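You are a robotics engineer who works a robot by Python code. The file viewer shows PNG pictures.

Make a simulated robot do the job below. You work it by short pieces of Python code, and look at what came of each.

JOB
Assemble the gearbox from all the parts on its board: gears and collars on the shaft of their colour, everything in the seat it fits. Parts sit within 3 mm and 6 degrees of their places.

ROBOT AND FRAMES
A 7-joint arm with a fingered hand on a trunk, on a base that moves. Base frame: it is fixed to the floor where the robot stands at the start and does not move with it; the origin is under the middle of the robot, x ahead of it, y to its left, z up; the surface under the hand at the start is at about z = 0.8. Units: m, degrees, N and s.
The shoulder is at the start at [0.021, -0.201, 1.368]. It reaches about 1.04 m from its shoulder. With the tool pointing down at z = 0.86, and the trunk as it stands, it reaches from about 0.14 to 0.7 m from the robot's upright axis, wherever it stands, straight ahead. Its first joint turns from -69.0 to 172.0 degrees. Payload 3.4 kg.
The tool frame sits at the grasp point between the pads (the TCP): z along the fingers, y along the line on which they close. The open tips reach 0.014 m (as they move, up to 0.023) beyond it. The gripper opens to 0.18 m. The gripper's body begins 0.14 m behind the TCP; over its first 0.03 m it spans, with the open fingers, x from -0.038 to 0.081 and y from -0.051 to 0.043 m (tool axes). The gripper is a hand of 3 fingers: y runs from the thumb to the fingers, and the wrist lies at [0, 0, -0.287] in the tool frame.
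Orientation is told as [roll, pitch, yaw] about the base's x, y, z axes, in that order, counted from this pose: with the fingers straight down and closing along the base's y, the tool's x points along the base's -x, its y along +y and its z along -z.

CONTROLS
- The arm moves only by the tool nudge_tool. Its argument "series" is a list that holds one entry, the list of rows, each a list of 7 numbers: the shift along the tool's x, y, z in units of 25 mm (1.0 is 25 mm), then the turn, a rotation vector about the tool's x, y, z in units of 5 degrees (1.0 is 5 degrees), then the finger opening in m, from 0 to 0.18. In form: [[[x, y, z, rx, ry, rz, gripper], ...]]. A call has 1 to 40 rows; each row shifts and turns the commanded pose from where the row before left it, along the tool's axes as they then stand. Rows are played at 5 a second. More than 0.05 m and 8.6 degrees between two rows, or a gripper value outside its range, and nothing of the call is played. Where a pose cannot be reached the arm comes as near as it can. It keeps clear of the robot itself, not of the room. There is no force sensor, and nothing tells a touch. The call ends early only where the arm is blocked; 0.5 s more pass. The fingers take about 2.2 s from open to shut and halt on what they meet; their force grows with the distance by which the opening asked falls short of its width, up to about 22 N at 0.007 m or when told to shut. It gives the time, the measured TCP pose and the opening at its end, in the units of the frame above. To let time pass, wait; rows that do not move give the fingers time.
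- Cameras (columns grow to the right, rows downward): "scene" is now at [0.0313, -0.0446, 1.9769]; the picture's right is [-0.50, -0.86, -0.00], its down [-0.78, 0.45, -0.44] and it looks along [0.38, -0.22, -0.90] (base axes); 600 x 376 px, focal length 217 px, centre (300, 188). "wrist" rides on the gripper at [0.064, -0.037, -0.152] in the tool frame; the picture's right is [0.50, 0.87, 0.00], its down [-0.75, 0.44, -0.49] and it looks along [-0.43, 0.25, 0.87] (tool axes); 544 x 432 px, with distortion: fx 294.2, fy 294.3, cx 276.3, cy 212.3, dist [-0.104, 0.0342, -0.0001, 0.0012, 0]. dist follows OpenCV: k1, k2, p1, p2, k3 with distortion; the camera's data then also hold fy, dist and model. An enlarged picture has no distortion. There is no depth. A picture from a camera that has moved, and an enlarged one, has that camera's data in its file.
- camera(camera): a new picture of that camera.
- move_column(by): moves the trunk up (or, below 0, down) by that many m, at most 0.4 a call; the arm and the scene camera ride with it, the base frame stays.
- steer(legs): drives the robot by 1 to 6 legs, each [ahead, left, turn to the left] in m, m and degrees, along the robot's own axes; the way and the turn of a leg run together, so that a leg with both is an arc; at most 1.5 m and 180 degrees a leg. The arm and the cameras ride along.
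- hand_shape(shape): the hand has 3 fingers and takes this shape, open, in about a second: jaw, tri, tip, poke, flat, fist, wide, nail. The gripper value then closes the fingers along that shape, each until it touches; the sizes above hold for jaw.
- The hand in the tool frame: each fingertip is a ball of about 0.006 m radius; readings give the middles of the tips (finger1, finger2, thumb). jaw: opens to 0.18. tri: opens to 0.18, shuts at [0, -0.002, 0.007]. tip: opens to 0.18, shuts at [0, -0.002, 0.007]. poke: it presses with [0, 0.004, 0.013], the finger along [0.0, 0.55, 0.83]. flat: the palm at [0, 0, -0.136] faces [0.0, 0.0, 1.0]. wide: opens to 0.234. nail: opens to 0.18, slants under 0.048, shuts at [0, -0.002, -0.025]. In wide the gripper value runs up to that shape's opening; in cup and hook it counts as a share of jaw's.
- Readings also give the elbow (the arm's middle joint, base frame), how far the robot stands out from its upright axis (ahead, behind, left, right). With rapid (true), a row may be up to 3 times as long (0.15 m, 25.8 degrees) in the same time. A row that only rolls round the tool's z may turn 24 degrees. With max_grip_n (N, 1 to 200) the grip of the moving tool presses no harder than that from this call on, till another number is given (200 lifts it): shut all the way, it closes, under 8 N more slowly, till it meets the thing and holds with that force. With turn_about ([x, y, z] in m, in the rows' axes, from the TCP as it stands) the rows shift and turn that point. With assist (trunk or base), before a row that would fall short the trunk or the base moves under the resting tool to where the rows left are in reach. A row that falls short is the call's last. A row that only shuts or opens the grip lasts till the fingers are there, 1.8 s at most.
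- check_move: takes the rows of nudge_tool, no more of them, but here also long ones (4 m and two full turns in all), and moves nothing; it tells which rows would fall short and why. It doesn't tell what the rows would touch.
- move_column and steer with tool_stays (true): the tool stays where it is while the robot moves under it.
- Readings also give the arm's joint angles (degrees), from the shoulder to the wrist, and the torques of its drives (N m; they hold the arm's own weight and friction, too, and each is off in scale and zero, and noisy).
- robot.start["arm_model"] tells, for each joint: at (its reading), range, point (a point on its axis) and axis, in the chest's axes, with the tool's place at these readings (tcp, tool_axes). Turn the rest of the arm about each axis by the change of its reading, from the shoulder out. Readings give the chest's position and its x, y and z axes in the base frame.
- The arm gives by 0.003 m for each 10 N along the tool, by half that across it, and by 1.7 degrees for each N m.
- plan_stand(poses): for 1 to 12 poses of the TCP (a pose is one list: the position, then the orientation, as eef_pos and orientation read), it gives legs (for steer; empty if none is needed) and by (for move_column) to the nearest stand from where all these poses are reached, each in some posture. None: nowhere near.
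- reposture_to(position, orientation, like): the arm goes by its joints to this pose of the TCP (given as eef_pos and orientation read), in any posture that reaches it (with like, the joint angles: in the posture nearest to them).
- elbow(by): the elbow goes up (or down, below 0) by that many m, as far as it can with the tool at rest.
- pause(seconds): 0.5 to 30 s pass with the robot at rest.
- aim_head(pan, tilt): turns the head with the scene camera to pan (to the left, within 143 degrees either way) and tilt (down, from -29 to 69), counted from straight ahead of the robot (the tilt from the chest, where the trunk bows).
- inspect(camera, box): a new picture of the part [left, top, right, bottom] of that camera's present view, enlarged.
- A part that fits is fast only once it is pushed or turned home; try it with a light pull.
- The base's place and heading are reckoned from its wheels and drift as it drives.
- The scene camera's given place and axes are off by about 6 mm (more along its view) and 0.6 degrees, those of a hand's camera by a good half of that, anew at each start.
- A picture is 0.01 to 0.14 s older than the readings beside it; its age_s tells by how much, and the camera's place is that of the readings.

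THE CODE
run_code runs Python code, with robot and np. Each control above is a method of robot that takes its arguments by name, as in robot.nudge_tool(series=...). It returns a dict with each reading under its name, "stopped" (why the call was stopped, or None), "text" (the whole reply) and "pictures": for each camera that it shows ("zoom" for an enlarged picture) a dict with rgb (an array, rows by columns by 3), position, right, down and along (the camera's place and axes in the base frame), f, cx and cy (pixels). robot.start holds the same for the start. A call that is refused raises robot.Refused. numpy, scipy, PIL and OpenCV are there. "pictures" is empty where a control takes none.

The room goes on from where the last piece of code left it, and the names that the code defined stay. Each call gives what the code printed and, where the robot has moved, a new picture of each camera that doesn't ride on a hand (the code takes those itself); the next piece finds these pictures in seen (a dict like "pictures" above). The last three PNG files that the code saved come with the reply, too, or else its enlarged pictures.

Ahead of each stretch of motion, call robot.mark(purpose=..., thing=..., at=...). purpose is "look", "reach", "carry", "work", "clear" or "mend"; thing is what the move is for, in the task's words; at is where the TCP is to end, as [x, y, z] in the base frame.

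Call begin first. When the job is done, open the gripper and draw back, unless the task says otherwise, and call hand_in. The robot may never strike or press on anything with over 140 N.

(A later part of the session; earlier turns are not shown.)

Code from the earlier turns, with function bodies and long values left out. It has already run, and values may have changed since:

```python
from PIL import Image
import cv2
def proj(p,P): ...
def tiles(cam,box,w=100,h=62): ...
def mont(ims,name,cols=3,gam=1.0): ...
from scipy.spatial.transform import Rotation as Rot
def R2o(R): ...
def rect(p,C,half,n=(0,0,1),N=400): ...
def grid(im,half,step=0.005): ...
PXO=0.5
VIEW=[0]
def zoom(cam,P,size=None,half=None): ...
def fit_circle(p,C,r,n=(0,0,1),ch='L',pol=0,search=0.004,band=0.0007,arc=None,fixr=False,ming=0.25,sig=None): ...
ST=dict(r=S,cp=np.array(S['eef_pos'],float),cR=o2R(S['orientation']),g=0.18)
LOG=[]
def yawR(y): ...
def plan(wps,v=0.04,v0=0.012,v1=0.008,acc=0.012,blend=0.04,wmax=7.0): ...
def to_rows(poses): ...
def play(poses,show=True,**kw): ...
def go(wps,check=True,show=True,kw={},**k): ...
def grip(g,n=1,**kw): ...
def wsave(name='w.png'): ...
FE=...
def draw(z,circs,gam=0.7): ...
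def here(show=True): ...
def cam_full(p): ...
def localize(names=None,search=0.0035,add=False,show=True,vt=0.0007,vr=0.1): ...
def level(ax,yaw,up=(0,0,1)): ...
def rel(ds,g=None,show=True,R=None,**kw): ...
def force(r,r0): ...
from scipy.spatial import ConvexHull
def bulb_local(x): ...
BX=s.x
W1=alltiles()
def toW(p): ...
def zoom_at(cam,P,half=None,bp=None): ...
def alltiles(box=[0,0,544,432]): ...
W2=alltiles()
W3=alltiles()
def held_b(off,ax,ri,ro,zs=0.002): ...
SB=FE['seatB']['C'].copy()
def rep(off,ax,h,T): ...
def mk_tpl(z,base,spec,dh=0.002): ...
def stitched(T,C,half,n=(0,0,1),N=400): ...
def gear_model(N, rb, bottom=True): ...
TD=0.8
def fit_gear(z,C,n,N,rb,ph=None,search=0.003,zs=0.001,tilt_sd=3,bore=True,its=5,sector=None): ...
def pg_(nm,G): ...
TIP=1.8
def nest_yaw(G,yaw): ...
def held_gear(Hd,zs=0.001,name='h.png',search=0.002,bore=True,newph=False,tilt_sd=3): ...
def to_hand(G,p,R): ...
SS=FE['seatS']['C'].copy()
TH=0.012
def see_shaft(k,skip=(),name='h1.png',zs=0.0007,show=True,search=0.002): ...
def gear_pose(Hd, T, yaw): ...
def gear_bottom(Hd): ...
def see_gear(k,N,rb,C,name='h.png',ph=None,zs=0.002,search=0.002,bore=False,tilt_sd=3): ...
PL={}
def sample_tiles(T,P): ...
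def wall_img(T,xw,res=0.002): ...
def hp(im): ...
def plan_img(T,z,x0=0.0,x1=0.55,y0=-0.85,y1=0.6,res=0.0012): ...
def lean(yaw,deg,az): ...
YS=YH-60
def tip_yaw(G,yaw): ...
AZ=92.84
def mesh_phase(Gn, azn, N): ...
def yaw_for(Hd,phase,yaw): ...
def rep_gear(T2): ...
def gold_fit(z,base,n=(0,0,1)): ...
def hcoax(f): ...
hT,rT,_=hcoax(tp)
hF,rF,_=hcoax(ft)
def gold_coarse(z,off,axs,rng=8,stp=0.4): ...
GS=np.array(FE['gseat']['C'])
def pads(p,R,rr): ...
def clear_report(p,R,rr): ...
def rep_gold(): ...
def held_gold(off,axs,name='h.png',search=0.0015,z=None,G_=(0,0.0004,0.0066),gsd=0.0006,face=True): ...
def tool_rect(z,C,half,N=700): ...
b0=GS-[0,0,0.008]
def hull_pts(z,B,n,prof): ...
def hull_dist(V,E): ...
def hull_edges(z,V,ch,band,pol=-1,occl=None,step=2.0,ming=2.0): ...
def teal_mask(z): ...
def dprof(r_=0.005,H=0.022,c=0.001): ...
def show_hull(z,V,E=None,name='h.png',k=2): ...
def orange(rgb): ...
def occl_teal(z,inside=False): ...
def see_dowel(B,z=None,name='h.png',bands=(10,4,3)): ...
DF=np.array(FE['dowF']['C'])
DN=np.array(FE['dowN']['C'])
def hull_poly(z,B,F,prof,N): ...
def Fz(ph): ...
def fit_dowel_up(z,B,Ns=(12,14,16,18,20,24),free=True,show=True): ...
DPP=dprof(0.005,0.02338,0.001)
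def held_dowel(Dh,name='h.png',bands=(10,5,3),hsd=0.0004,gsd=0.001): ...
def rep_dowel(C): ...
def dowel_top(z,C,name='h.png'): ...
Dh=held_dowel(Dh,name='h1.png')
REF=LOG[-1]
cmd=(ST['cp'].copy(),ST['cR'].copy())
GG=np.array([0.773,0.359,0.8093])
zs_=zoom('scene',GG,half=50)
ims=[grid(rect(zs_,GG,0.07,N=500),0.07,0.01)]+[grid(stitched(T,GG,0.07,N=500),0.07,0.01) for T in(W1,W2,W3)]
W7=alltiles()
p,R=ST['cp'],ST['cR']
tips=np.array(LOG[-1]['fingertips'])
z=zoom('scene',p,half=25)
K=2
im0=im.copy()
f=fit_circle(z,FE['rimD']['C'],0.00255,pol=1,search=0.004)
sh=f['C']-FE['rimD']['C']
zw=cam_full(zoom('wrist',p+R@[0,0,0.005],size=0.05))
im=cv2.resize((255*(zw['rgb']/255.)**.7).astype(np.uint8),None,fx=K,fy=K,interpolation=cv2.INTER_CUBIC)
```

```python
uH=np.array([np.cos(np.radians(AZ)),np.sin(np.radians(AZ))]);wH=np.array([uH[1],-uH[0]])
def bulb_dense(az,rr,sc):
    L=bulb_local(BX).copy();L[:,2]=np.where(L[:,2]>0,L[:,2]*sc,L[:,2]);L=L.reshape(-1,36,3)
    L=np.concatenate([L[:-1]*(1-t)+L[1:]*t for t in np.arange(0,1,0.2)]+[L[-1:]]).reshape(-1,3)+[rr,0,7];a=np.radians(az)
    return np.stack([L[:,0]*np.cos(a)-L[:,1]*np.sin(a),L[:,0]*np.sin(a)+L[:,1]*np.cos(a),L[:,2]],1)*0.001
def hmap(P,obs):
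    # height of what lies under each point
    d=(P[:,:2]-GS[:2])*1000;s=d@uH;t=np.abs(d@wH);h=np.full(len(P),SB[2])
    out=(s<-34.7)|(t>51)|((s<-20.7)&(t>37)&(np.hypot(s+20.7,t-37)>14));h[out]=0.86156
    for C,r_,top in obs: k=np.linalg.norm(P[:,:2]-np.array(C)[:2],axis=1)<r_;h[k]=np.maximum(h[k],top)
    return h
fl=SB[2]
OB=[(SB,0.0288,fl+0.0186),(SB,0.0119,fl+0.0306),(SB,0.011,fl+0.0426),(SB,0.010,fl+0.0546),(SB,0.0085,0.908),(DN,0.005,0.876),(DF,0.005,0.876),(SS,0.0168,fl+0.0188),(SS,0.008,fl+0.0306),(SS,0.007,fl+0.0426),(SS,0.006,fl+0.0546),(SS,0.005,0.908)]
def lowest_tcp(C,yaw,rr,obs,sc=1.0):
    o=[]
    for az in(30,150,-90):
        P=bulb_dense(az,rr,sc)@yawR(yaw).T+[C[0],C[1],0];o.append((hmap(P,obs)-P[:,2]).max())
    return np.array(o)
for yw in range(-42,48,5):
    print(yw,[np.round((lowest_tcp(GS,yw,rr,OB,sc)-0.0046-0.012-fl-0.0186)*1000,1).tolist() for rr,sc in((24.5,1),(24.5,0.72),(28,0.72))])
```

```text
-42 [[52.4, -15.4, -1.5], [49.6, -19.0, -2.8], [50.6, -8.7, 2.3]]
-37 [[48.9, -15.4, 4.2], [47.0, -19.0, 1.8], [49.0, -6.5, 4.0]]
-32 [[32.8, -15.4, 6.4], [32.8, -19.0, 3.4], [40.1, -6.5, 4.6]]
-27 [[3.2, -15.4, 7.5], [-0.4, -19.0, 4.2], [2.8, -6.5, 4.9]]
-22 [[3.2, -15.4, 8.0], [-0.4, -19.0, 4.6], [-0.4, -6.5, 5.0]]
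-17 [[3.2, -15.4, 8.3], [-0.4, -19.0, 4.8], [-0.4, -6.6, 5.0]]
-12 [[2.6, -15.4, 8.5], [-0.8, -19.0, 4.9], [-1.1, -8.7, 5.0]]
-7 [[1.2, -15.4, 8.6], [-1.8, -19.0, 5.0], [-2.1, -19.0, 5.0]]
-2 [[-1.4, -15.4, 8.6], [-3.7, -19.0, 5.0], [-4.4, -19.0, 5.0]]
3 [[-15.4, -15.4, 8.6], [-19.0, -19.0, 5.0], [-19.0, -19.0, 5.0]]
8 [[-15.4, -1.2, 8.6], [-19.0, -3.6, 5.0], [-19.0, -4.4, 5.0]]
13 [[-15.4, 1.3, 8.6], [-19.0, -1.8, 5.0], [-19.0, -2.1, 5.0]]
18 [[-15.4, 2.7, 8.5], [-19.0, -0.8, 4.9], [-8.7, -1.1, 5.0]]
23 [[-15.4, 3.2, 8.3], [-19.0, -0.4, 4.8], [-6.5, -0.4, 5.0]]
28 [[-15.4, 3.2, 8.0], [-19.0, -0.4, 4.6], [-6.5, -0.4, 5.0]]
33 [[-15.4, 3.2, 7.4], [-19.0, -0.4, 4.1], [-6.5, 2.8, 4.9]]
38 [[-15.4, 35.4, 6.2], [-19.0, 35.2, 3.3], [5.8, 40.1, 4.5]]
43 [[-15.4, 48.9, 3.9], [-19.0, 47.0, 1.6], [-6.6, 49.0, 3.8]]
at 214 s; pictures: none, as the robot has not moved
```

```python
G=see_gear('b27',27,0.0131,PL['b27']['C'],ph=PL['b27']['ph'],name='h1.png');pg_('was',PL['b27'])
zs_=zoom('scene',GG,half=25);Gg=fit_gear(zs_,GG,(0,0,1),19,0.0076,search=0.004,zs=0.0005,tilt_sd=0.3,bore=True);pg_('gold (scene)',Gg)
def nest_thumb(G,yaw):
    st=360/G['N'];gap=np.degrees(G['ph'])+st/2+90
    return gap+st*np.round((yaw-gap)/st)
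yw=nest_thumb(Gg,2.84);print('yaw',yw)
pk=Gg['C']+[0,0,0.0046];p0=ST['cp'].copy()
robot.mark(purpose='reach',thing='gold gear',at=[float(x) for x in pk])
r=go([(p0+[0.05,0.055,0.018],yawR(-22),0.034),(pk+[-0.06,-0.07,0.085],yawR(yw),0.052),(pk+[0,0,0.03],yawR(yw),0.052)],v=0.045,v0=0.02,v1=0.008,blend=0.04)
p,R=here();z=cam_full(zoom('wrist',Gg['C'],size=0.028));G1=fit_gear(z,Gg['C'],(0,0,1),19,0.0076,search=0.006,zs=0.001,tilt_sd=1);pg_('gold',G1);Image.fromarray(G1['im']).save('h.png');w=wsave()
```

```text
b27 [ 382.25 -113.8   857.18] tilt [-1.2  -1.27] phase 1.86 inl 0.28 {0: 0.0, 1: 0.003}
   top - (axis, floor) [-2.47 -0.9  19.54]
was [ 384.71 -112.91  856.23] tilt [0.06 0.1 ] phase 13.06 inl 0.74 {0: 0.005, 1: -0.017}
gold (scene) [772.04 359.03 809.36] tilt [0.05 0.09] phase 0.48 inl 0.57 {0: 0.008, 1: 0.031, 2: 0.016}
yaw 5.220643802465986
t 218.3 pos [0.7709, 0.3594, 0.8465] ori [-0.2, -0.1, 5.2] w 0.0498 stopped None
  cmd-meas mm [ 1.1 -0.4 -2.5] tips [[0.0279, 0.0162, 0.0078], [-0.0276, 0.0161, 0.0077], [0.0002, -0.0324, 0.0082]] q [93.6, 12.1, -87.5, 62.7, 86.3, -90.3, -44.4] elbow [0.4636, 0.1502, 1.1369] tq [29.76, 0.53, 7.98, 0.68, -0.52, 0.13, 0.02]
tcp [773.57 358.43 845.91] [-0.13 -0.17  5.15]
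gold [771.57 358.78 809.42] tilt [-0.03  0.1 ] phase 0.65 inl 0.98 {0: 0.021, 1: -0.021, 2: 0.02}
at 218 s; pictures: scene, h1.png, h.png, w.png
```

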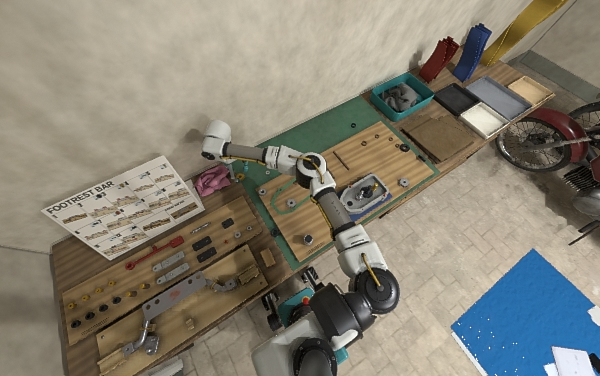

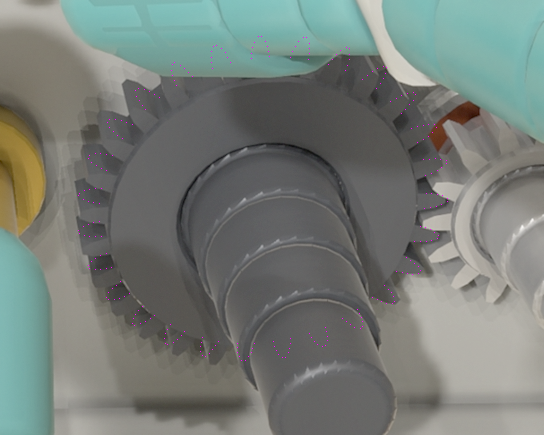

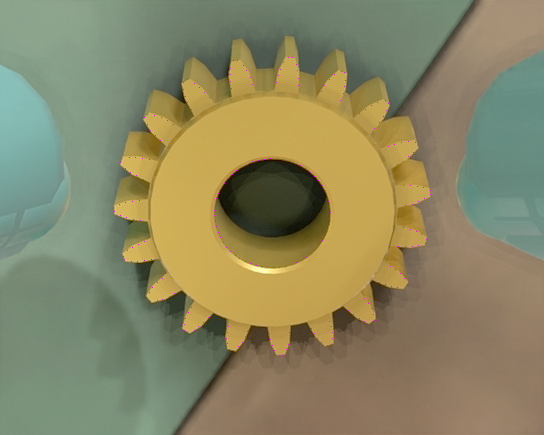

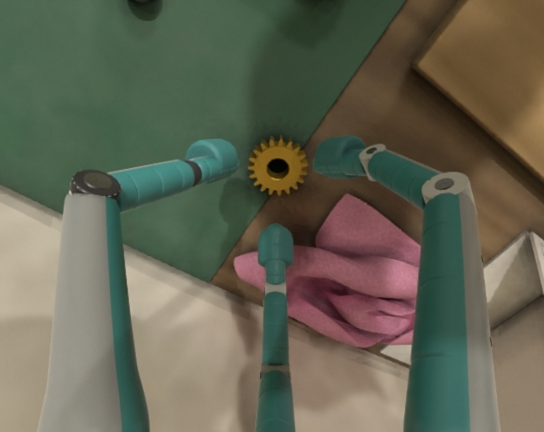

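```python
yw=nest_thumb(G1,2.84);pk=G1['C']+[0,0,0.0046]
r=go([(pk+[0,0,0.016],yawR(yw),0.050),(pk,yawR(yw),0.048)],v=0.014,v0=0.008,v1=0.005,blend=0.006,show=False)
p,R=here();z=cam_full(zoom('wrist',G1['C'],size=0.028));G2=fit_gear(z,G1['C'],(0,0,1),19,0.0076,ph=G1['ph'],search=0.003,zs=0.001,tilt_sd=1);pg_('gold',G2);Image.fromarray(G2['im']).save('h.png')
print('gear in tool',np.round(R.T@(G2['C']-p)*1000,2),'yaw want',nest_thumb(G2,2.84))
```

```text
tcp [771.53 359.61 814.21] [ 0.06 -0.06  5.43]
gold [771.68 359.76 809.73] tilt [-0.01  0.07] phase 0.63 inl 0.97 {0: 0.014, 1: -0.02, 2: 0.02}
gear in tool [-0.16  0.13  4.48] yaw want 5.370371554852724
at 220 s; pictures: scene, h.png
```

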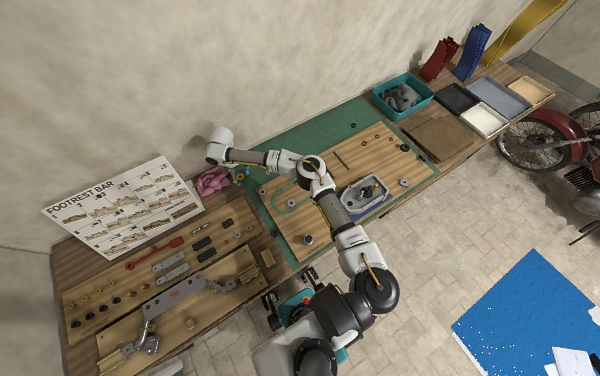

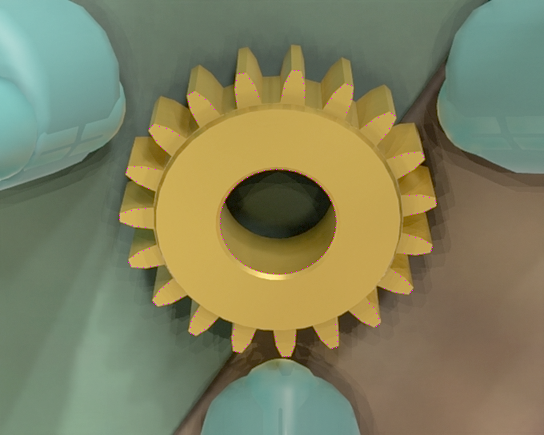

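```python
r=grip(0.0,max_grip_n=11)
robot.mark(purpose='carry',thing='gold gear',at=[float(x) for x in GS+[0,0,0.042]])
p,R=here();Hd=to_hand(G2,p,R);Hd=held_gear(Hd,name='h1.png')
p0=ST['cp'].copy()
r=go([(p0+[0,0,0.025],None,0.0),(p0+[-0.03,-0.035,0.07],None,0.0)],v=0.03,v0=0.008,v1=0.02,blend=0.015)
p,R=here();Hd=held_gear(Hd)
```

```text
t 221.2 pos [0.7691, 0.3608, 0.8154] ori [0.2, -0.1, 5.4] w 0.0355 stopped None
  cmd-meas mm [ 2.4 -1.2 -1.2] tips [[0.0206, 0.0121, 0.0068], [-0.0221, 0.0119, 0.0067], [0.0001, -0.0205, 0.0064]] q [91.9, 12.3, -89.4, 63.0, 85.9, -87.4, -44.4] elbow [0.4634, 0.1475, 1.1215] tq [29.73, 0.57, 8.54, 0.8, -0.5, 0.05, 0.01]
tcp [771.16 360.03 813.93] [ 0.06 -0.08  5.44]
gear in hand [-0.8   2.48  4.29] axis [-0.14 -1.23] | world  [771.73 362.57 809.65] tilt [ 0.18 -1.28] phase 1.83 inl 0.32 {0: 0.013, 1: -0.02, 2: 0.02}
t 222.6 pos [0.7383, 0.3256, 0.8837] ori [0.2, -0.2, 5.4] w 0.0362 stopped None
  cmd-meas mm [ 2.9 -0.6  0.2] tips [[0.0206, 0.0121, 0.0068], [-0.0206, 0.0124, 0.0076], [0.0001, -0.0195, 0.0058]] q [96.6, 21.3, -86.8, 77.1, 89.0, -92.9, -39.4] elbow [0.4514, 0.0868, 1.1551] tq [29.91, 0.07, 10.14, -0.19, -0.49, -0.02, -0.11]
tcp [739.55 323.75 883.13] [ 0.04 -0.09  5.51]
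gear in hand [-0.21  3.74  3.64] axis [-0.01  2.36] | world  [739.41 327.5  879.49] tilt [-0.3  2.3] phase 0.85 inl 0.84 {0: -0.002, 1: -0.025, 2: 0.06}
at 223 s; pictures: scene, h1.png, h.png
```

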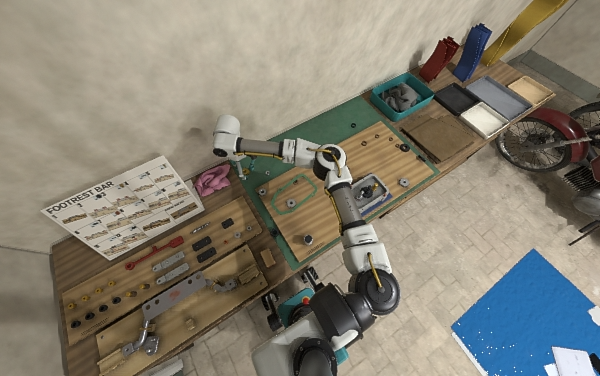

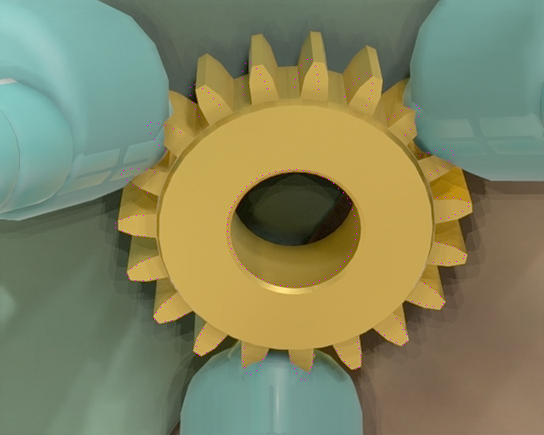

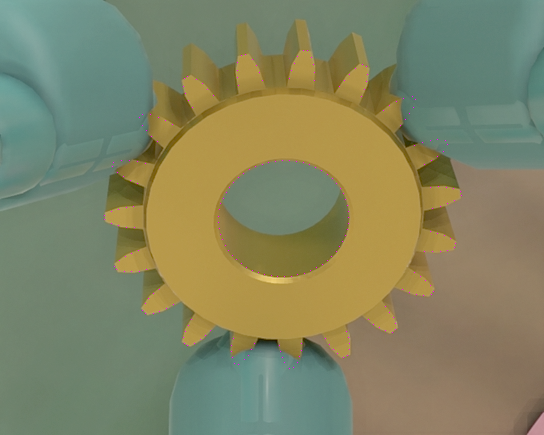

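```python
Hd=held_gear(Hd,search=0.001)
azG=np.degrees(np.arctan2(*(GS-SB)[1::-1]));phG=mesh_phase(PL['b27'],azG,19);yw=yaw_for(Hd,phG,2.84);print(azG,phG,yw)
pg,Rg=gear_pose(Hd,[GS[0],GS[1],0.890],yw)
r=go([(np.array([0.6,0.14,0.95]),None,0.0),(pg+[0.02,0.01,0.05],Rg,0.0),(pg,Rg,0.0)],v=0.045,v0=0.02,v1=0.007,blend=0.03)
HF=['rimA','rimB','rimC','rimD','rimE','rimF','rimG','seatD']
p,R=localize();REF=LOG[-1];Hd=held_gear(Hd,search=0.001);d=rep_gear(GS);w=wsave()
```

```text
gear in hand [-0.2   3.72  3.6 ] axis [-0.08  2.3 ] | world  [739.39 327.48 879.53] tilt [-0.23  2.24] phase 0.87 inl 0.84 {0: -0.001, 1: -0.039, 2: 0.06}
-87.08392332863674 16.922862397435452 2.6152933636205304
t 226.7 pos [0.385, -0.1608, 0.9057] ori [2.2, -0.2, 2.6] w 0.0348 stopped None
  cmd-meas mm [ 1.9 -2.2 -0.3] tips [[0.0209, 0.0136, 0.0072], [-0.0206, 0.0124, 0.0076], [0.0001, -0.0195, 0.0058]] q [96.9, 104.7, -82.0, 122.8, 96.2, -96.4, -73.7] elbow [0.018, -0.1796, 1.1534] tq [4.77, 0.66, 10.13, 0.26, -0.53, 0.07, -0.1]
loc {'rimB': 0.1, 'rimD': 0.2, 'rimG': 0.2} dv [0.3 1.1 0.9] [ 0.03  0.03 -0.07] 
 tcp [ 387.64 -161.82  906.12] [ 2.1  -0.02  2.54]
gear in hand [-0.44  4.15  3.55] axis [0.19 1.14] | world  [ 387.89 -157.53  902.73] tilt [-0.17 -0.97] phase 16.62 inl 0.78 {0: 0.005, 1: -0.045, 2: 0.057}
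bottom [ 0.95  1.84 53.09]
at 227 s; pictures: scene, h.png, w.png
```

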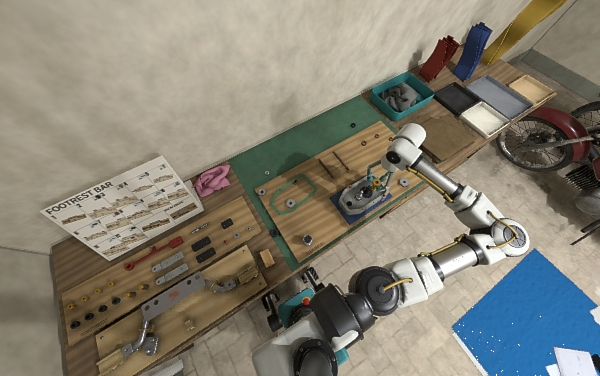

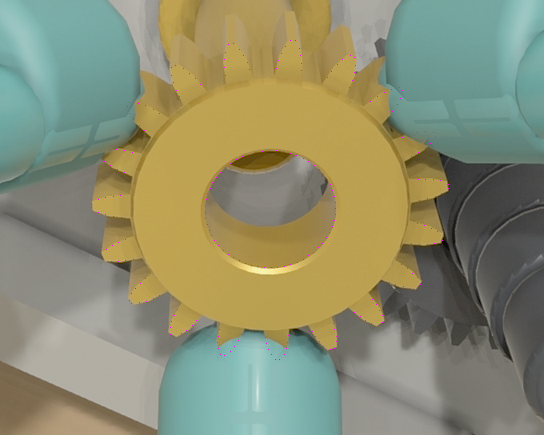

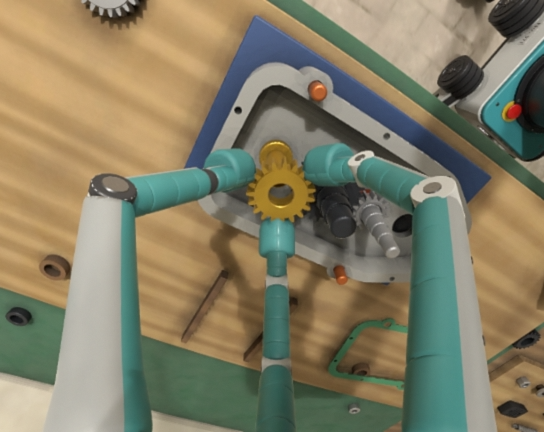

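```python
def tooth_outline(N):
    P=[]
    for k in range(N):
        a=2*np.pi*k/N;er=np.array([np.cos(a),np.sin(a)]);et=np.array([-er[1],er[0]])
        pr=[(-2.2,1.4),(-1.6,1.38),(-0.7,1.27),(0.2,1.08),(1.0,0.8),(TIP,0.45)]
        P+= [(N+d)*er-w*et for d,w in pr]+[(N+d)*er+w*et for d,w in pr[::-1]]
    return np.array(P)/1000
def gear_overlay(src,C,N,ph,half=None,NN=700,gam=0.5,others=()):
    half=half or (N+5)/1000;C=np.array(C)-[0,0,TD/1000]
    im=stitched(src,C,half,N=NN) if isinstance(src,list) else rect(src,C,half,N=NN)
    im=(255*(im/255.)**gam).astype(np.uint8)
    for (Cc,Nn,p_,col) in [(C,N,ph,(255,0,255))]+list(others):
        P=tooth_outline(Nn)@Fz(p_)[:2,:2].T+(np.array(Cc)-C)[:2]
        uv=np.stack([(half-P[:,1])/(2*half)*(NN-1),(half-P[:,0])/(2*half)*(NN-1)],1);cv2.polylines(im,[np.round(uv).astype(np.int32)],True,col,1)
    return im
print(TD,TIP)
z=cam_full(zoom('wrist',PL['b27']['C'],size=0.033))
mont([gear_overlay(W7,PL['b27']['C'],27,PL['b27']['ph']),gear_overlay(z,PL['b27']['C'],27,PL['b27']['ph'])],'h.png',cols=2)
z=cam_full(zoom('wrist',GS+[0,0,0.03],size=0.028));d=z['position']-b0;az=np.degrees(np.arctan2(d[1],d[0]))
fb=fit_circle(z,b0+[0,0,0.008],0.013,ch='RB',pol=-1,search=0.001,arc=[az-70,az+70],band=0.0004,fixr=True);print('flange foot',np.round((fb['C']-GS)*1000,2),fb['frac'])
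Image.fromarray(cv2.resize(draw(z,[(b0+[0,0,hT],rT),(b0+[0,0,0.0506],0.0074),(b0+[0,0,hF],rF),(b0+[0,0,0.008],0.013)],gam=0.6),None,fx=1.5,fy=1.5,interpolation=cv2.INTER_CUBIC)).save('h1.png')
```

```text
0.8 1.8
flange foot [ 0.36 -0.14  0.  ] 0.9285714285714286
at 227 s; pictures: h.png, h1.png
```

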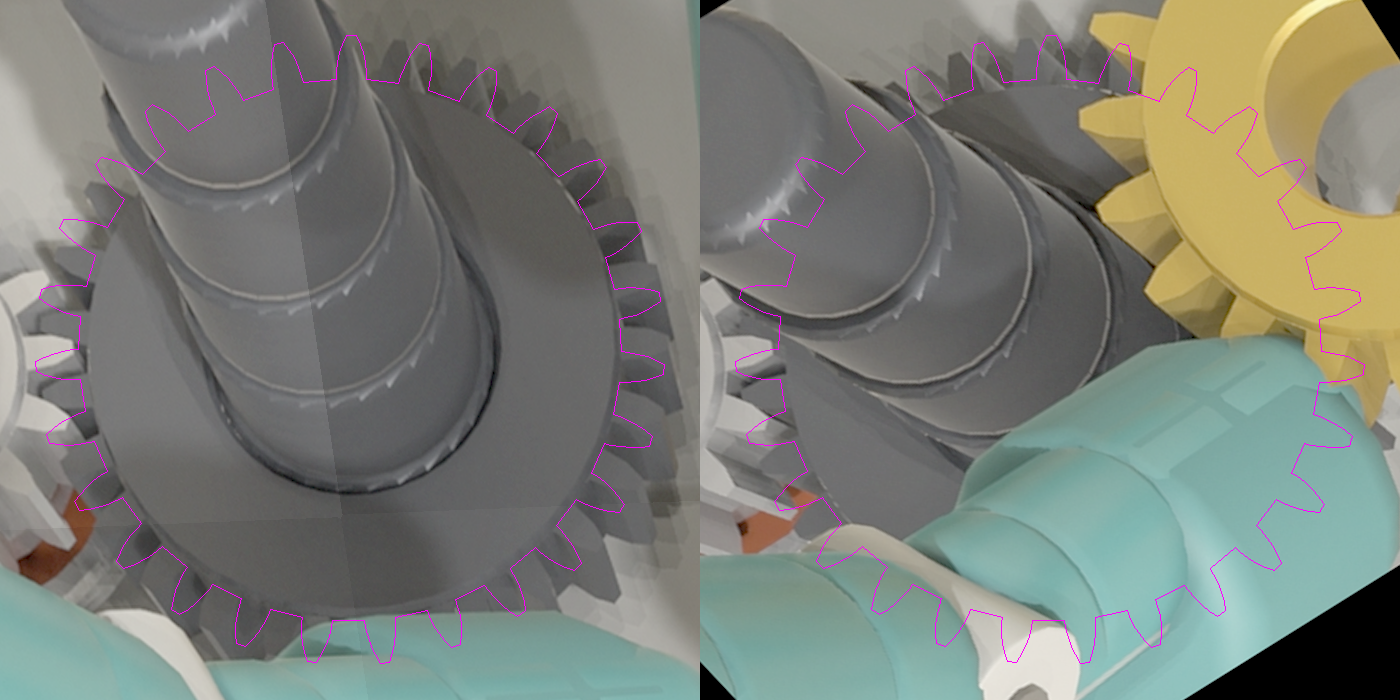

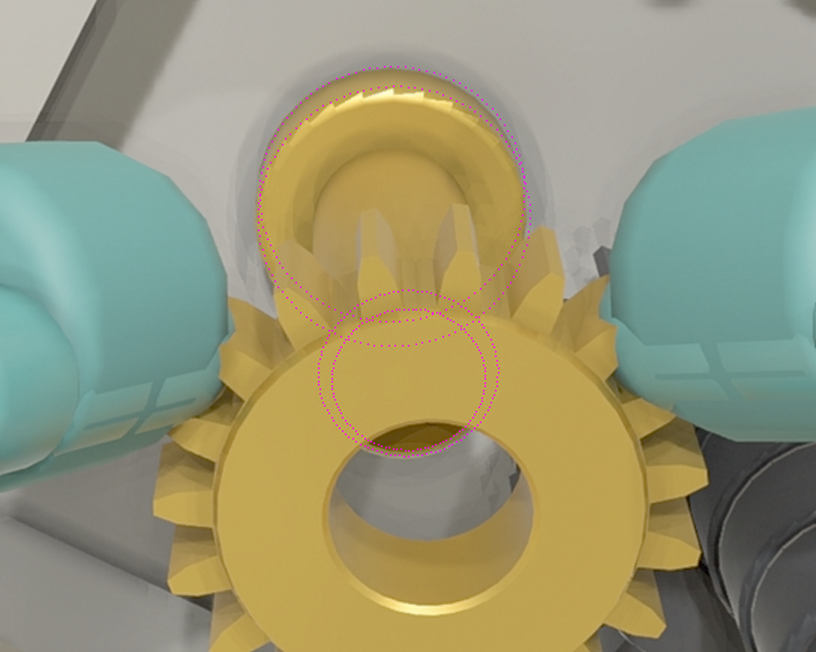

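```python
TGd=GS[:2]+[0,-0.00015]
def aim(Hd,T2,h,phase,tf=0.6):
    # pose with the underside's centre at height h (mm over the floor), tilt partly levelled, phase set
    R0_=ST['cR'];yw=yaw_for(Hd,phase,R2o(R0_)[2]) if phase is not None else R2o(R0_)[2];ax=Hd['F'][:,2]
    Rl=level(ax,yw);n=R0_@ax;c=np.cross(np.array([0,0,1.]),n)*(1-tf);Rg=Rot.from_rotvec(c).as_matrix()@Rl
    return np.array([T2[0],T2[1],SB[2]+h/1000])-Rg@(Hd['off']-TH*ax),Rg
pg,Rg=aim(Hd,TGd,46.3,phG)
r=go([(pg+[0,0,0.003],Rg,0.0),(pg,Rg,0.0)],v=0.004,v0=0.004,v1=0.003,blend=0.001,show=False)
p,R=localize();Hd=held_gear(Hd,search=0.0006);d=rep_gear(TGd);print(force(LOG[-1],REF));REF=LOG[-1]
```

```text
loc {'rimB': 0.1, 'rimD': 0.2, 'rimG': 0.2} dv [-0.7  0.3  0.4] [ 0.01 -0.02 -0.04] 
 tcp [ 386.68 -164.36  899.24] [1.73 0.28 3.06]
gear in hand [-0.47  4.18  3.61] axis [0.09 1.01] | world  [ 386.91 -160.05  895.75] tilt [ 0.23 -0.71] phase 17.18 inl 0.76 {0: -0.001, 1: -0.032, 2: 0.059}
bottom [-0.11 -0.59 46.12]
[-0.3  0.3  0.9]
at 228 s; pictures: scene, h.png
```

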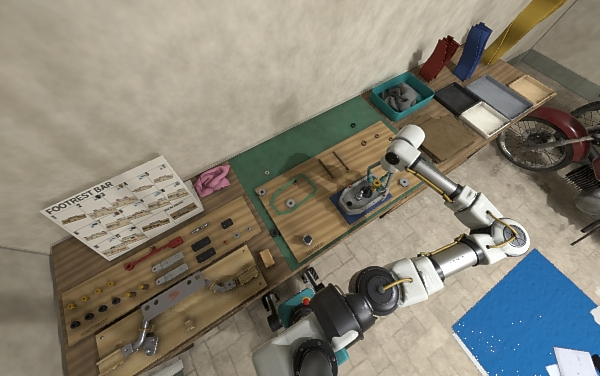

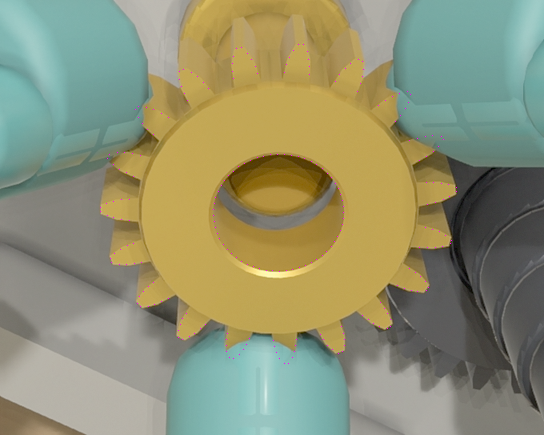

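```python
r=rel([[0.1,0.45,-1.4],[0.1,0.5,-2.8],[0.1,0.5,-4.3],[0.1,0.5,-5.8]],show=False);cmd=(ST['cp'].copy(),ST['cR'].copy())
p,R=localize();Hd=held_gear(Hd,search=0.0006);d=rep_gear(TGd);print(force(LOG[-1],REF),np.round((cmd[0]-p)*1000,2))
```

```text
loc {'rimB': 0.1, 'rimD': 0.2, 'rimG': 0.2} dv [-0.3 -0.  -0.5] [ 0.11 -0.01 -0.02] 
 tcp [ 387.18 -163.88  893.29] [1.77 0.3  3.05]
gear in hand [-0.53  4.23  3.78] axis [0.08 1.02] | world  [ 387.46 -159.51  889.65] tilt [ 0.26 -0.74] phase 17.19 inl 0.75 {0: -0.001, 1: -0.049, 2: 0.026}
bottom [ 4.300e-01 -4.000e-02  4.001e+01]
[-0.2 -0.  -0.8] [-0.39  0.02  0.15]
at 229 s; pictures: scene, h.png
```

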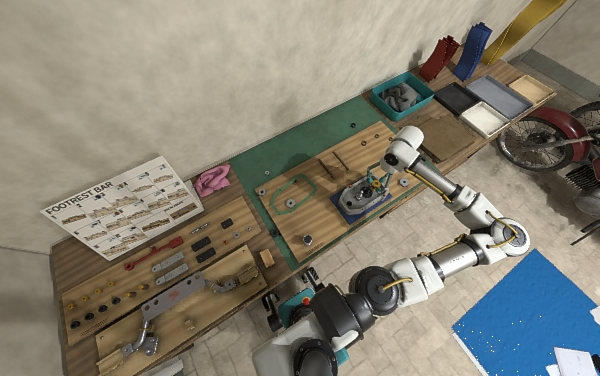

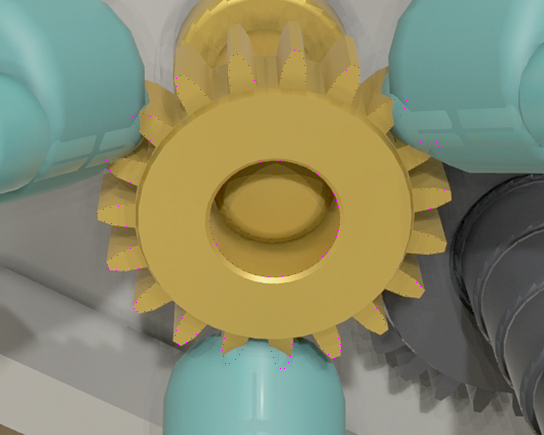

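```python
ST['cp'],ST['cR']=cmd
r=rel([[-0.2,0,-3],[-0.3,0,-6],[-0.3,0,-9],[-0.3,0,-11.5],[-0.3,0,-13.2]],show=False);cmd=(ST['cp'].copy(),ST['cR'].copy())
p,R=localize();Hd=held_gear(Hd,search=0.0006);d=rep_gear(TGd);print(force(LOG[-1],REF),np.round((cmd[0]-p)*1000,2),phG)
```

```text
loc {'rimB': 0.1, 'rimD': 0.1, 'rimE': 0.2, 'rimG': 0.2} dv [-0.1  0.5  0.1] [ 0.    0.01 -0.09] 
 tcp [ 386.33 -163.89  880.73] [1.73 0.29 3.05]
gear in hand [-0.63  4.31  3.87] axis [0.12 0.97] | world  [ 386.7  -159.45  876.99] tilt [ 0.2  -0.75] phase 17.08 inl 0.58 {0: -0.009, 1: -0.019, 2: 0.1}
bottom [-0.31  0.03 27.35]
[ 0.4  0.1 -0.1] [ 0.16  0.03 -0.49] 16.922862397435452
at 230 s; pictures: scene, h.png
```

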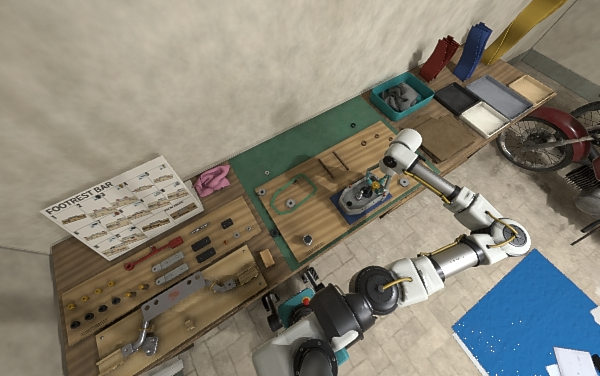

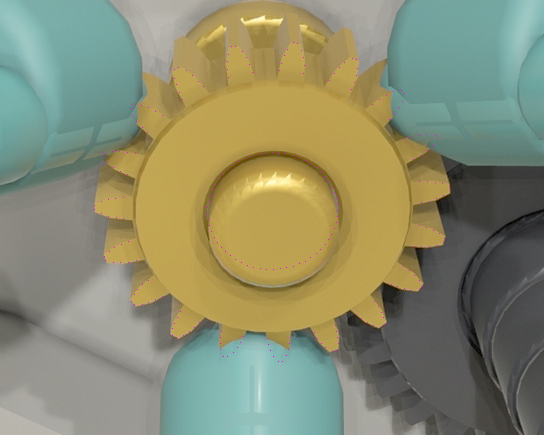

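```python
ST['cp'],ST['cR']=cmd
robot.mark(purpose='clear',thing='gold gear',at=[float(x) for x in cmd[0]+[0,0,0.06]])
r=play([(cmd[0]-[0,0,0.0005],cmd[1],0.05)],show=False)
p,R=localize()
G=see_gear('gold',19,0.0076,np.array([TGd[0],TGd[1],SB[2]+0.0185]),ph=np.radians(phG),zs=0.004);w=wsave()
```

```text
loc {'rimA': 0.4, 'rimB': 0.1, 'rimD': 0.2, 'rimG': 0.2} dv [-2.4  1.9  0. ] [ 0.02  0.03 -0.09] 
 tcp [ 386.77 -163.77  879.93] [1.76 0.24 3.04]
gold [ 385.43 -160.09  859.02] tilt [-0.59 -0.21] phase 16.71 inl 0.3 {0: -0.005, 1: 0.033}
   top - (axis, floor) [-1.54 -0.77 21.39]
at 232 s; pictures: scene, h.png, w.png
```

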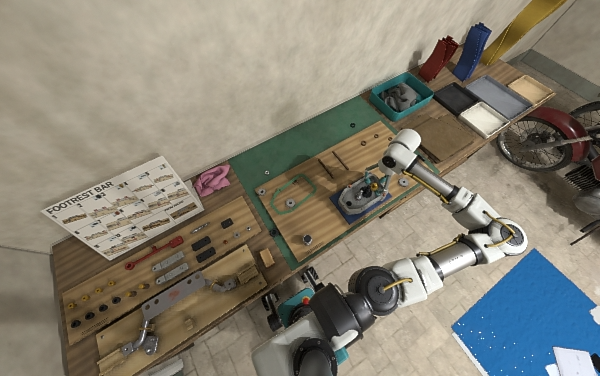

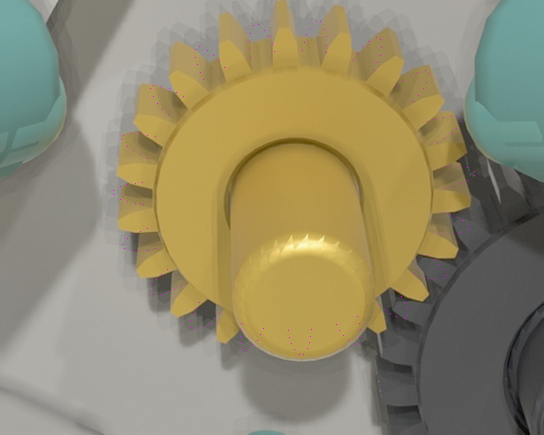

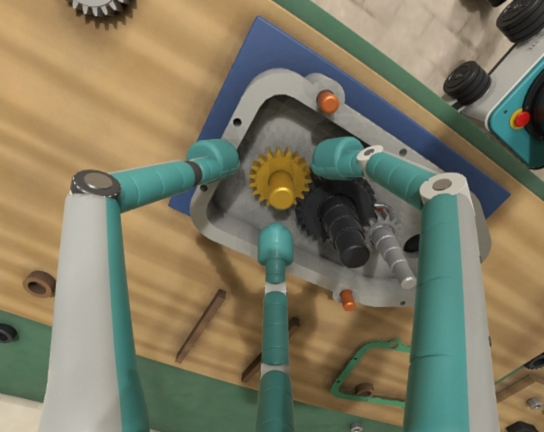

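```python
C=np.array([TGd[0],TGd[1],SB[2]+0.025]);z=cam_full(zoom('wrist',C,size=0.032));best=None
for h in(18.5,22,26,30):
    G=fit_gear(z,np.array([TGd[0],TGd[1],SB[2]+h/1000]),(0,0,1),19,0.0076,search=0.0012,zs=0.003,bore=False);print(h,np.round((G['C']-[TGd[0],TGd[1],SB[2]])*1000,2),end=' ');pg_('',G)
    if best is None or G['inl']>best['inl']: best=G
Image.fromarray(cv2.resize(best['im'],None,fx=2,fy=2,interpolation=cv2.INTER_CUBIC)).save('h.png')
zs_=zoom('scene',C,half=25);Image.fromarray(cv2.resize((255*(zs_['rgb']/255.)**.7).astype(np.uint8),None,fx=2,fy=2,interpolation=cv2.INTER_CUBIC)).save('h1.png')
```

```text
18.5 [-0.3  0.1 18.9]  [ 386.67 -159.22  856.54] tilt [ 0.04 -0.13] phase 8.05 inl 0.83 {0: -0.01, 1: -0.016}
22 [-0.33  0.07 18.98]  [ 386.64 -159.24  856.61] tilt [ 0.03 -0.1 ] phase 8.04 inl 0.84 {0: -0.009, 1: -0.022}
26 [-1.49 -1.49 26.42]  [ 385.48 -160.81  864.06] tilt [ 1.05 -1.86] phase 13.68 inl 0.36 {0: 0.001, 1: 0.018}
30 [-1.07 -1.83 31.76]  [ 385.9  -161.15  869.4 ] tilt [ 2.01 -1.04] phase 3.76 inl 0.29 {0: 0.003, 1: 0.033}
at 232 s; pictures: h.png, h1.png
```

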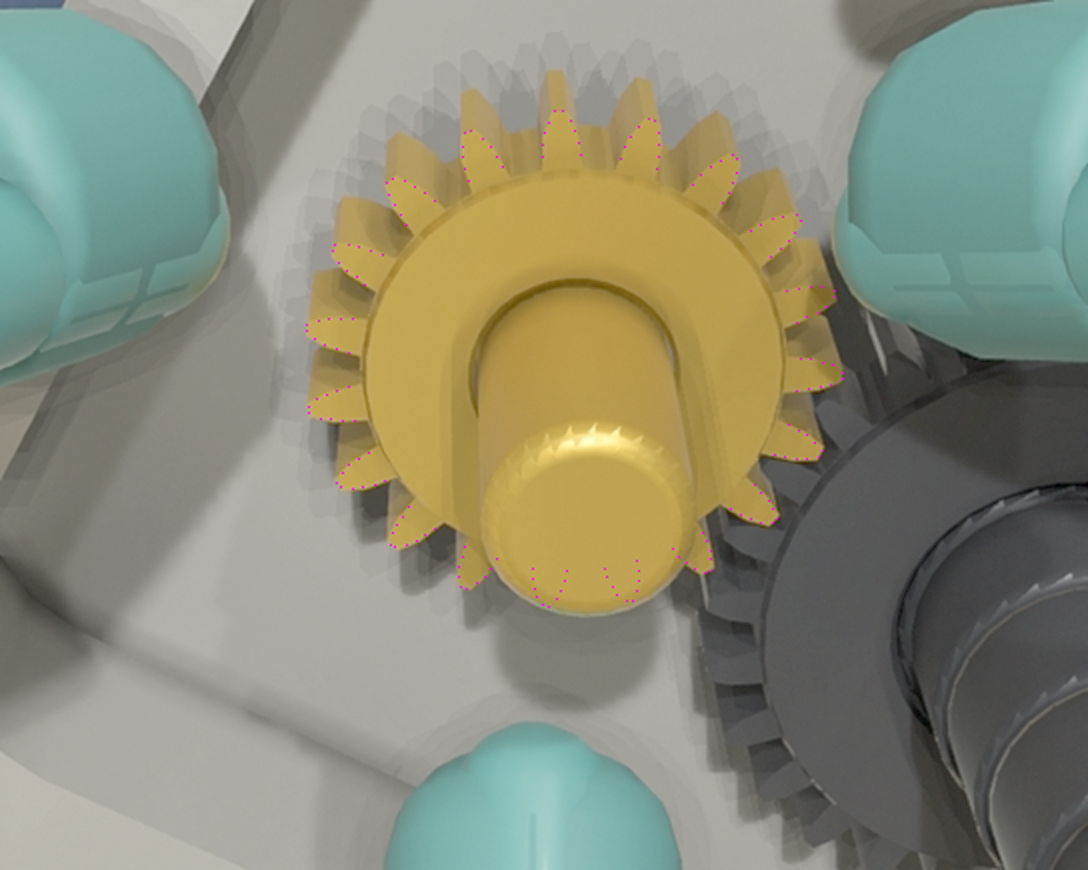

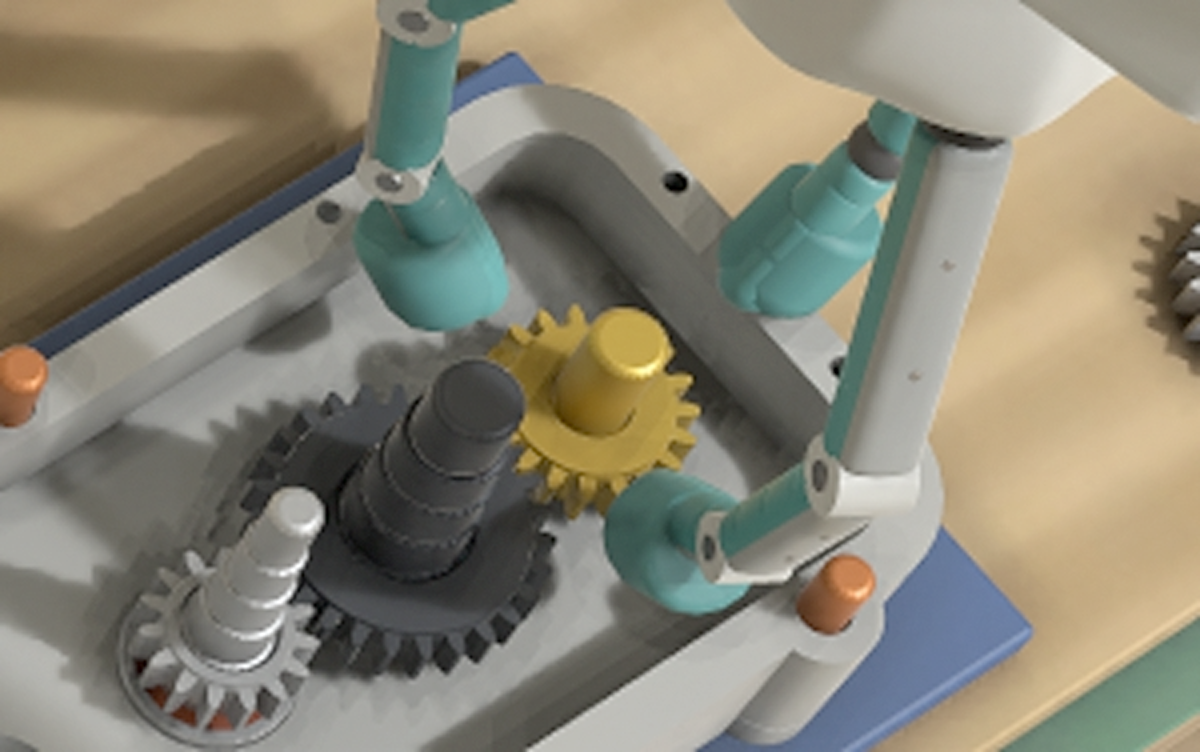

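```python
PL['g19']=best
Cm=(PL['b27']['C']+best['C'])/2;z=cam_full(zoom('wrist',PL['b27']['C'],size=0.04))
im=gear_overlay(z,PL['b27']['C'],27,PL['b27']['ph'],half=0.045,NN=900,others=[(best['C'],19,best['ph'],(0,0,255)),(PL['s15']['C'],15,PL['s15']['ph'],(255,0,0))])
Image.fromarray(im).save('h.png')
z2=cam_full(zoom('wrist',PL['s15']['C'],size=0.022));G=fit_gear(z2,PL['s15']['C'],(0,0,1),15,0.00914,search=0.0006,zs=0.0005,tilt_sd=0.3,bore=False);pg_('s15',G);Image.fromarray(G['im']).save('h1.png')
G=fit_gear(z,PL['b27']['C'],(0,0,1),27,0.0131,search=0.0004,zs=0.0003,tilt_sd=0.2,bore=False);pg_('b27',G)
```

```text
s15 [382.49 -71.05 856.61] tilt [-0.08  0.03] phase 13.98 inl 0.63 {0: 0.002, 1: -0.02}
b27 [ 384.54 -113.21  856.28] tilt [0.07 0.02] phase 4.93 inl 0.58 {0: 0.005, 1: -0.016}
at 232 s; pictures: h.png, h1.png
```

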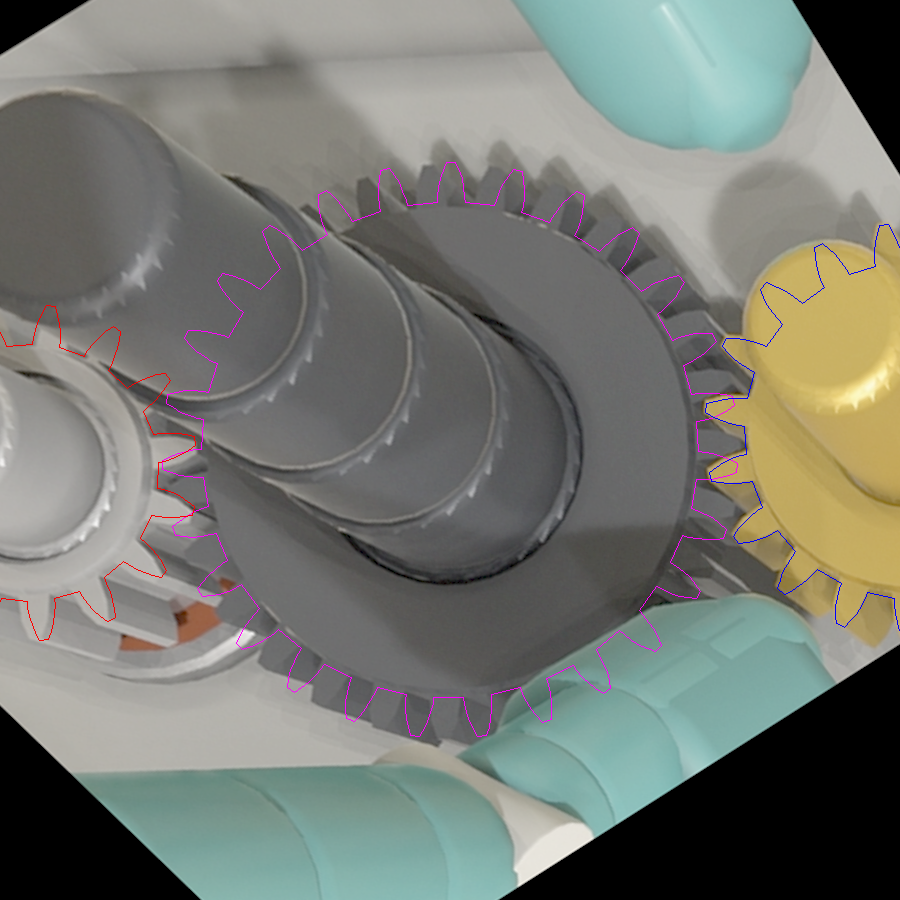

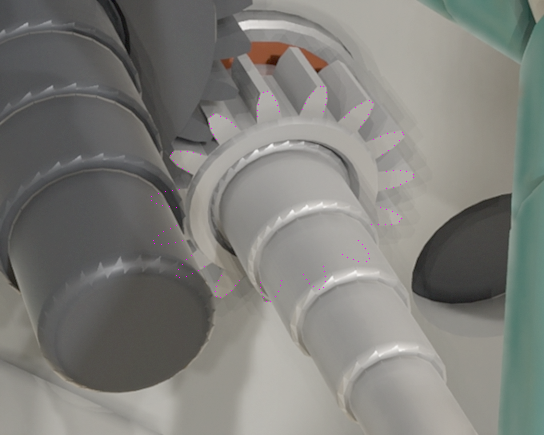

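```python
PL['b27']=G;PL['s15']['ph']=np.radians(13.98)
C18=np.array([0.636,0.298,0.8237]);zs_=zoom('scene',C18,half=25);G18=fit_gear(zs_,C18,(0,0,1),18,0.00815,search=0.005,zs=0.0005,tilt_sd=0.5);pg_('s18',G18)
TS_=[dict(toW(t),cam='scene',view=('scene',VIEW[0])) for t in tiles([215,140,340,270])] if False else None
z1=zoom('scene',[0.58,0.24,0.81],half=50)
mont([G18['im'],grid(rect(z1,[0.60,0.23,0.8125],0.14,N=870),0.14,0.01)],'h.png',cols=2,gam=0.9)
```

```text
s18 [634.39 298.36 823.72] tilt [ 0.03 -0.1 ] phase 16.22 inl 0.61 {0: -0.0, 1: 0.025, 2: -0.048}
at 232 s; pictures: h.png
```

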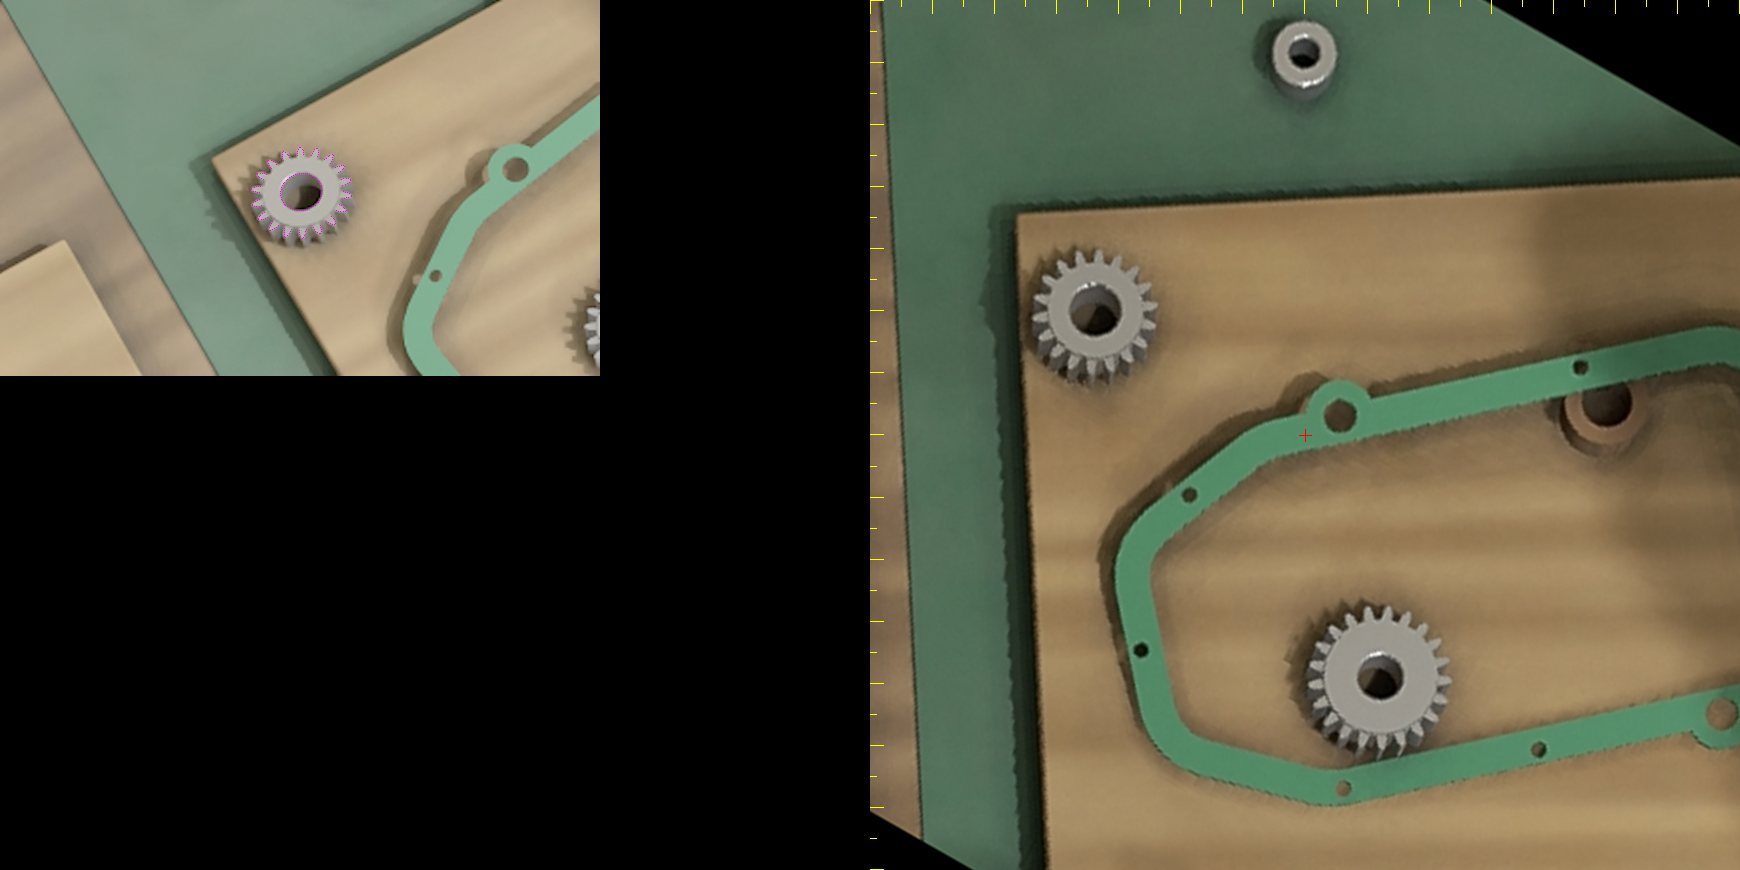

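```python
yw=nest_yaw(G18,YS);print(yw);pk=G18['C']+[0,0,0.0046];p0=ST['cp'].copy()
wps=[(p0+[0,0,0.062],None,0.05),(p0+[0.04,0.04,0.075],yawR(-4),0.05),(pk+[-0.04,-0.07,0.08],yawR(yw),0.05),(pk+[0,0,0.028],yawR(yw),0.05)]
ps=plan(wps,v=0.045,v0=0.01,v1=0.008,blend=0.03);k=[i for i,q in enumerate(ps) if q[0][2]>0.935][0]+1
print(robot.check_move(series=[to_rows(ps)])['text'].split('\n')[0],len(ps),k)
robot.mark(purpose='reach',thing='silver gear',at=[float(x) for x in pk])
r=play(ps)
p,R=here();z=cam_full(zoom('wrist',G18['C'],size=0.028));G1=fit_gear(z,G18['C'],(0,0,1),18,0.00815,search=0.006,zs=0.001,tilt_sd=1);pg_('s18',G1);Image.fromarray(G1['im']).save('h.png');w=wsave()
```

```text
-63.784884036482524
every row is in reach 16 3
t 235.5 pos [0.6331, 0.2986, 0.8573] ori [0.3, -0.1, -63.9] w 0.049 stopped None
  cmd-meas mm [ 1.3 -0.2 -1. ] tips [[0.0269, 0.0159, 0.0083], [-0.0265, 0.0159, 0.0071], [0.0001, -0.0326, 0.0073]] q [93.9, 35.4, -87.9, 105.1, 87.9, -91.2, 43.8] elbow [0.4153, 0.0016, 1.1419] tq [24.35, -0.03, 10.35, 0.46, -0.37, 0.01, -0.12]
tcp [635.13 297.71 858.48] [  0.09   0.07 -63.82]
s18 [634.05 297.78 824.79] tilt [ 0.12 -0.07] phase 16.15 inl 0.96 {0: 0.013, 1: 0.019, 2: -0.0}
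at 235 s; pictures: scene, h.png, w.png
```

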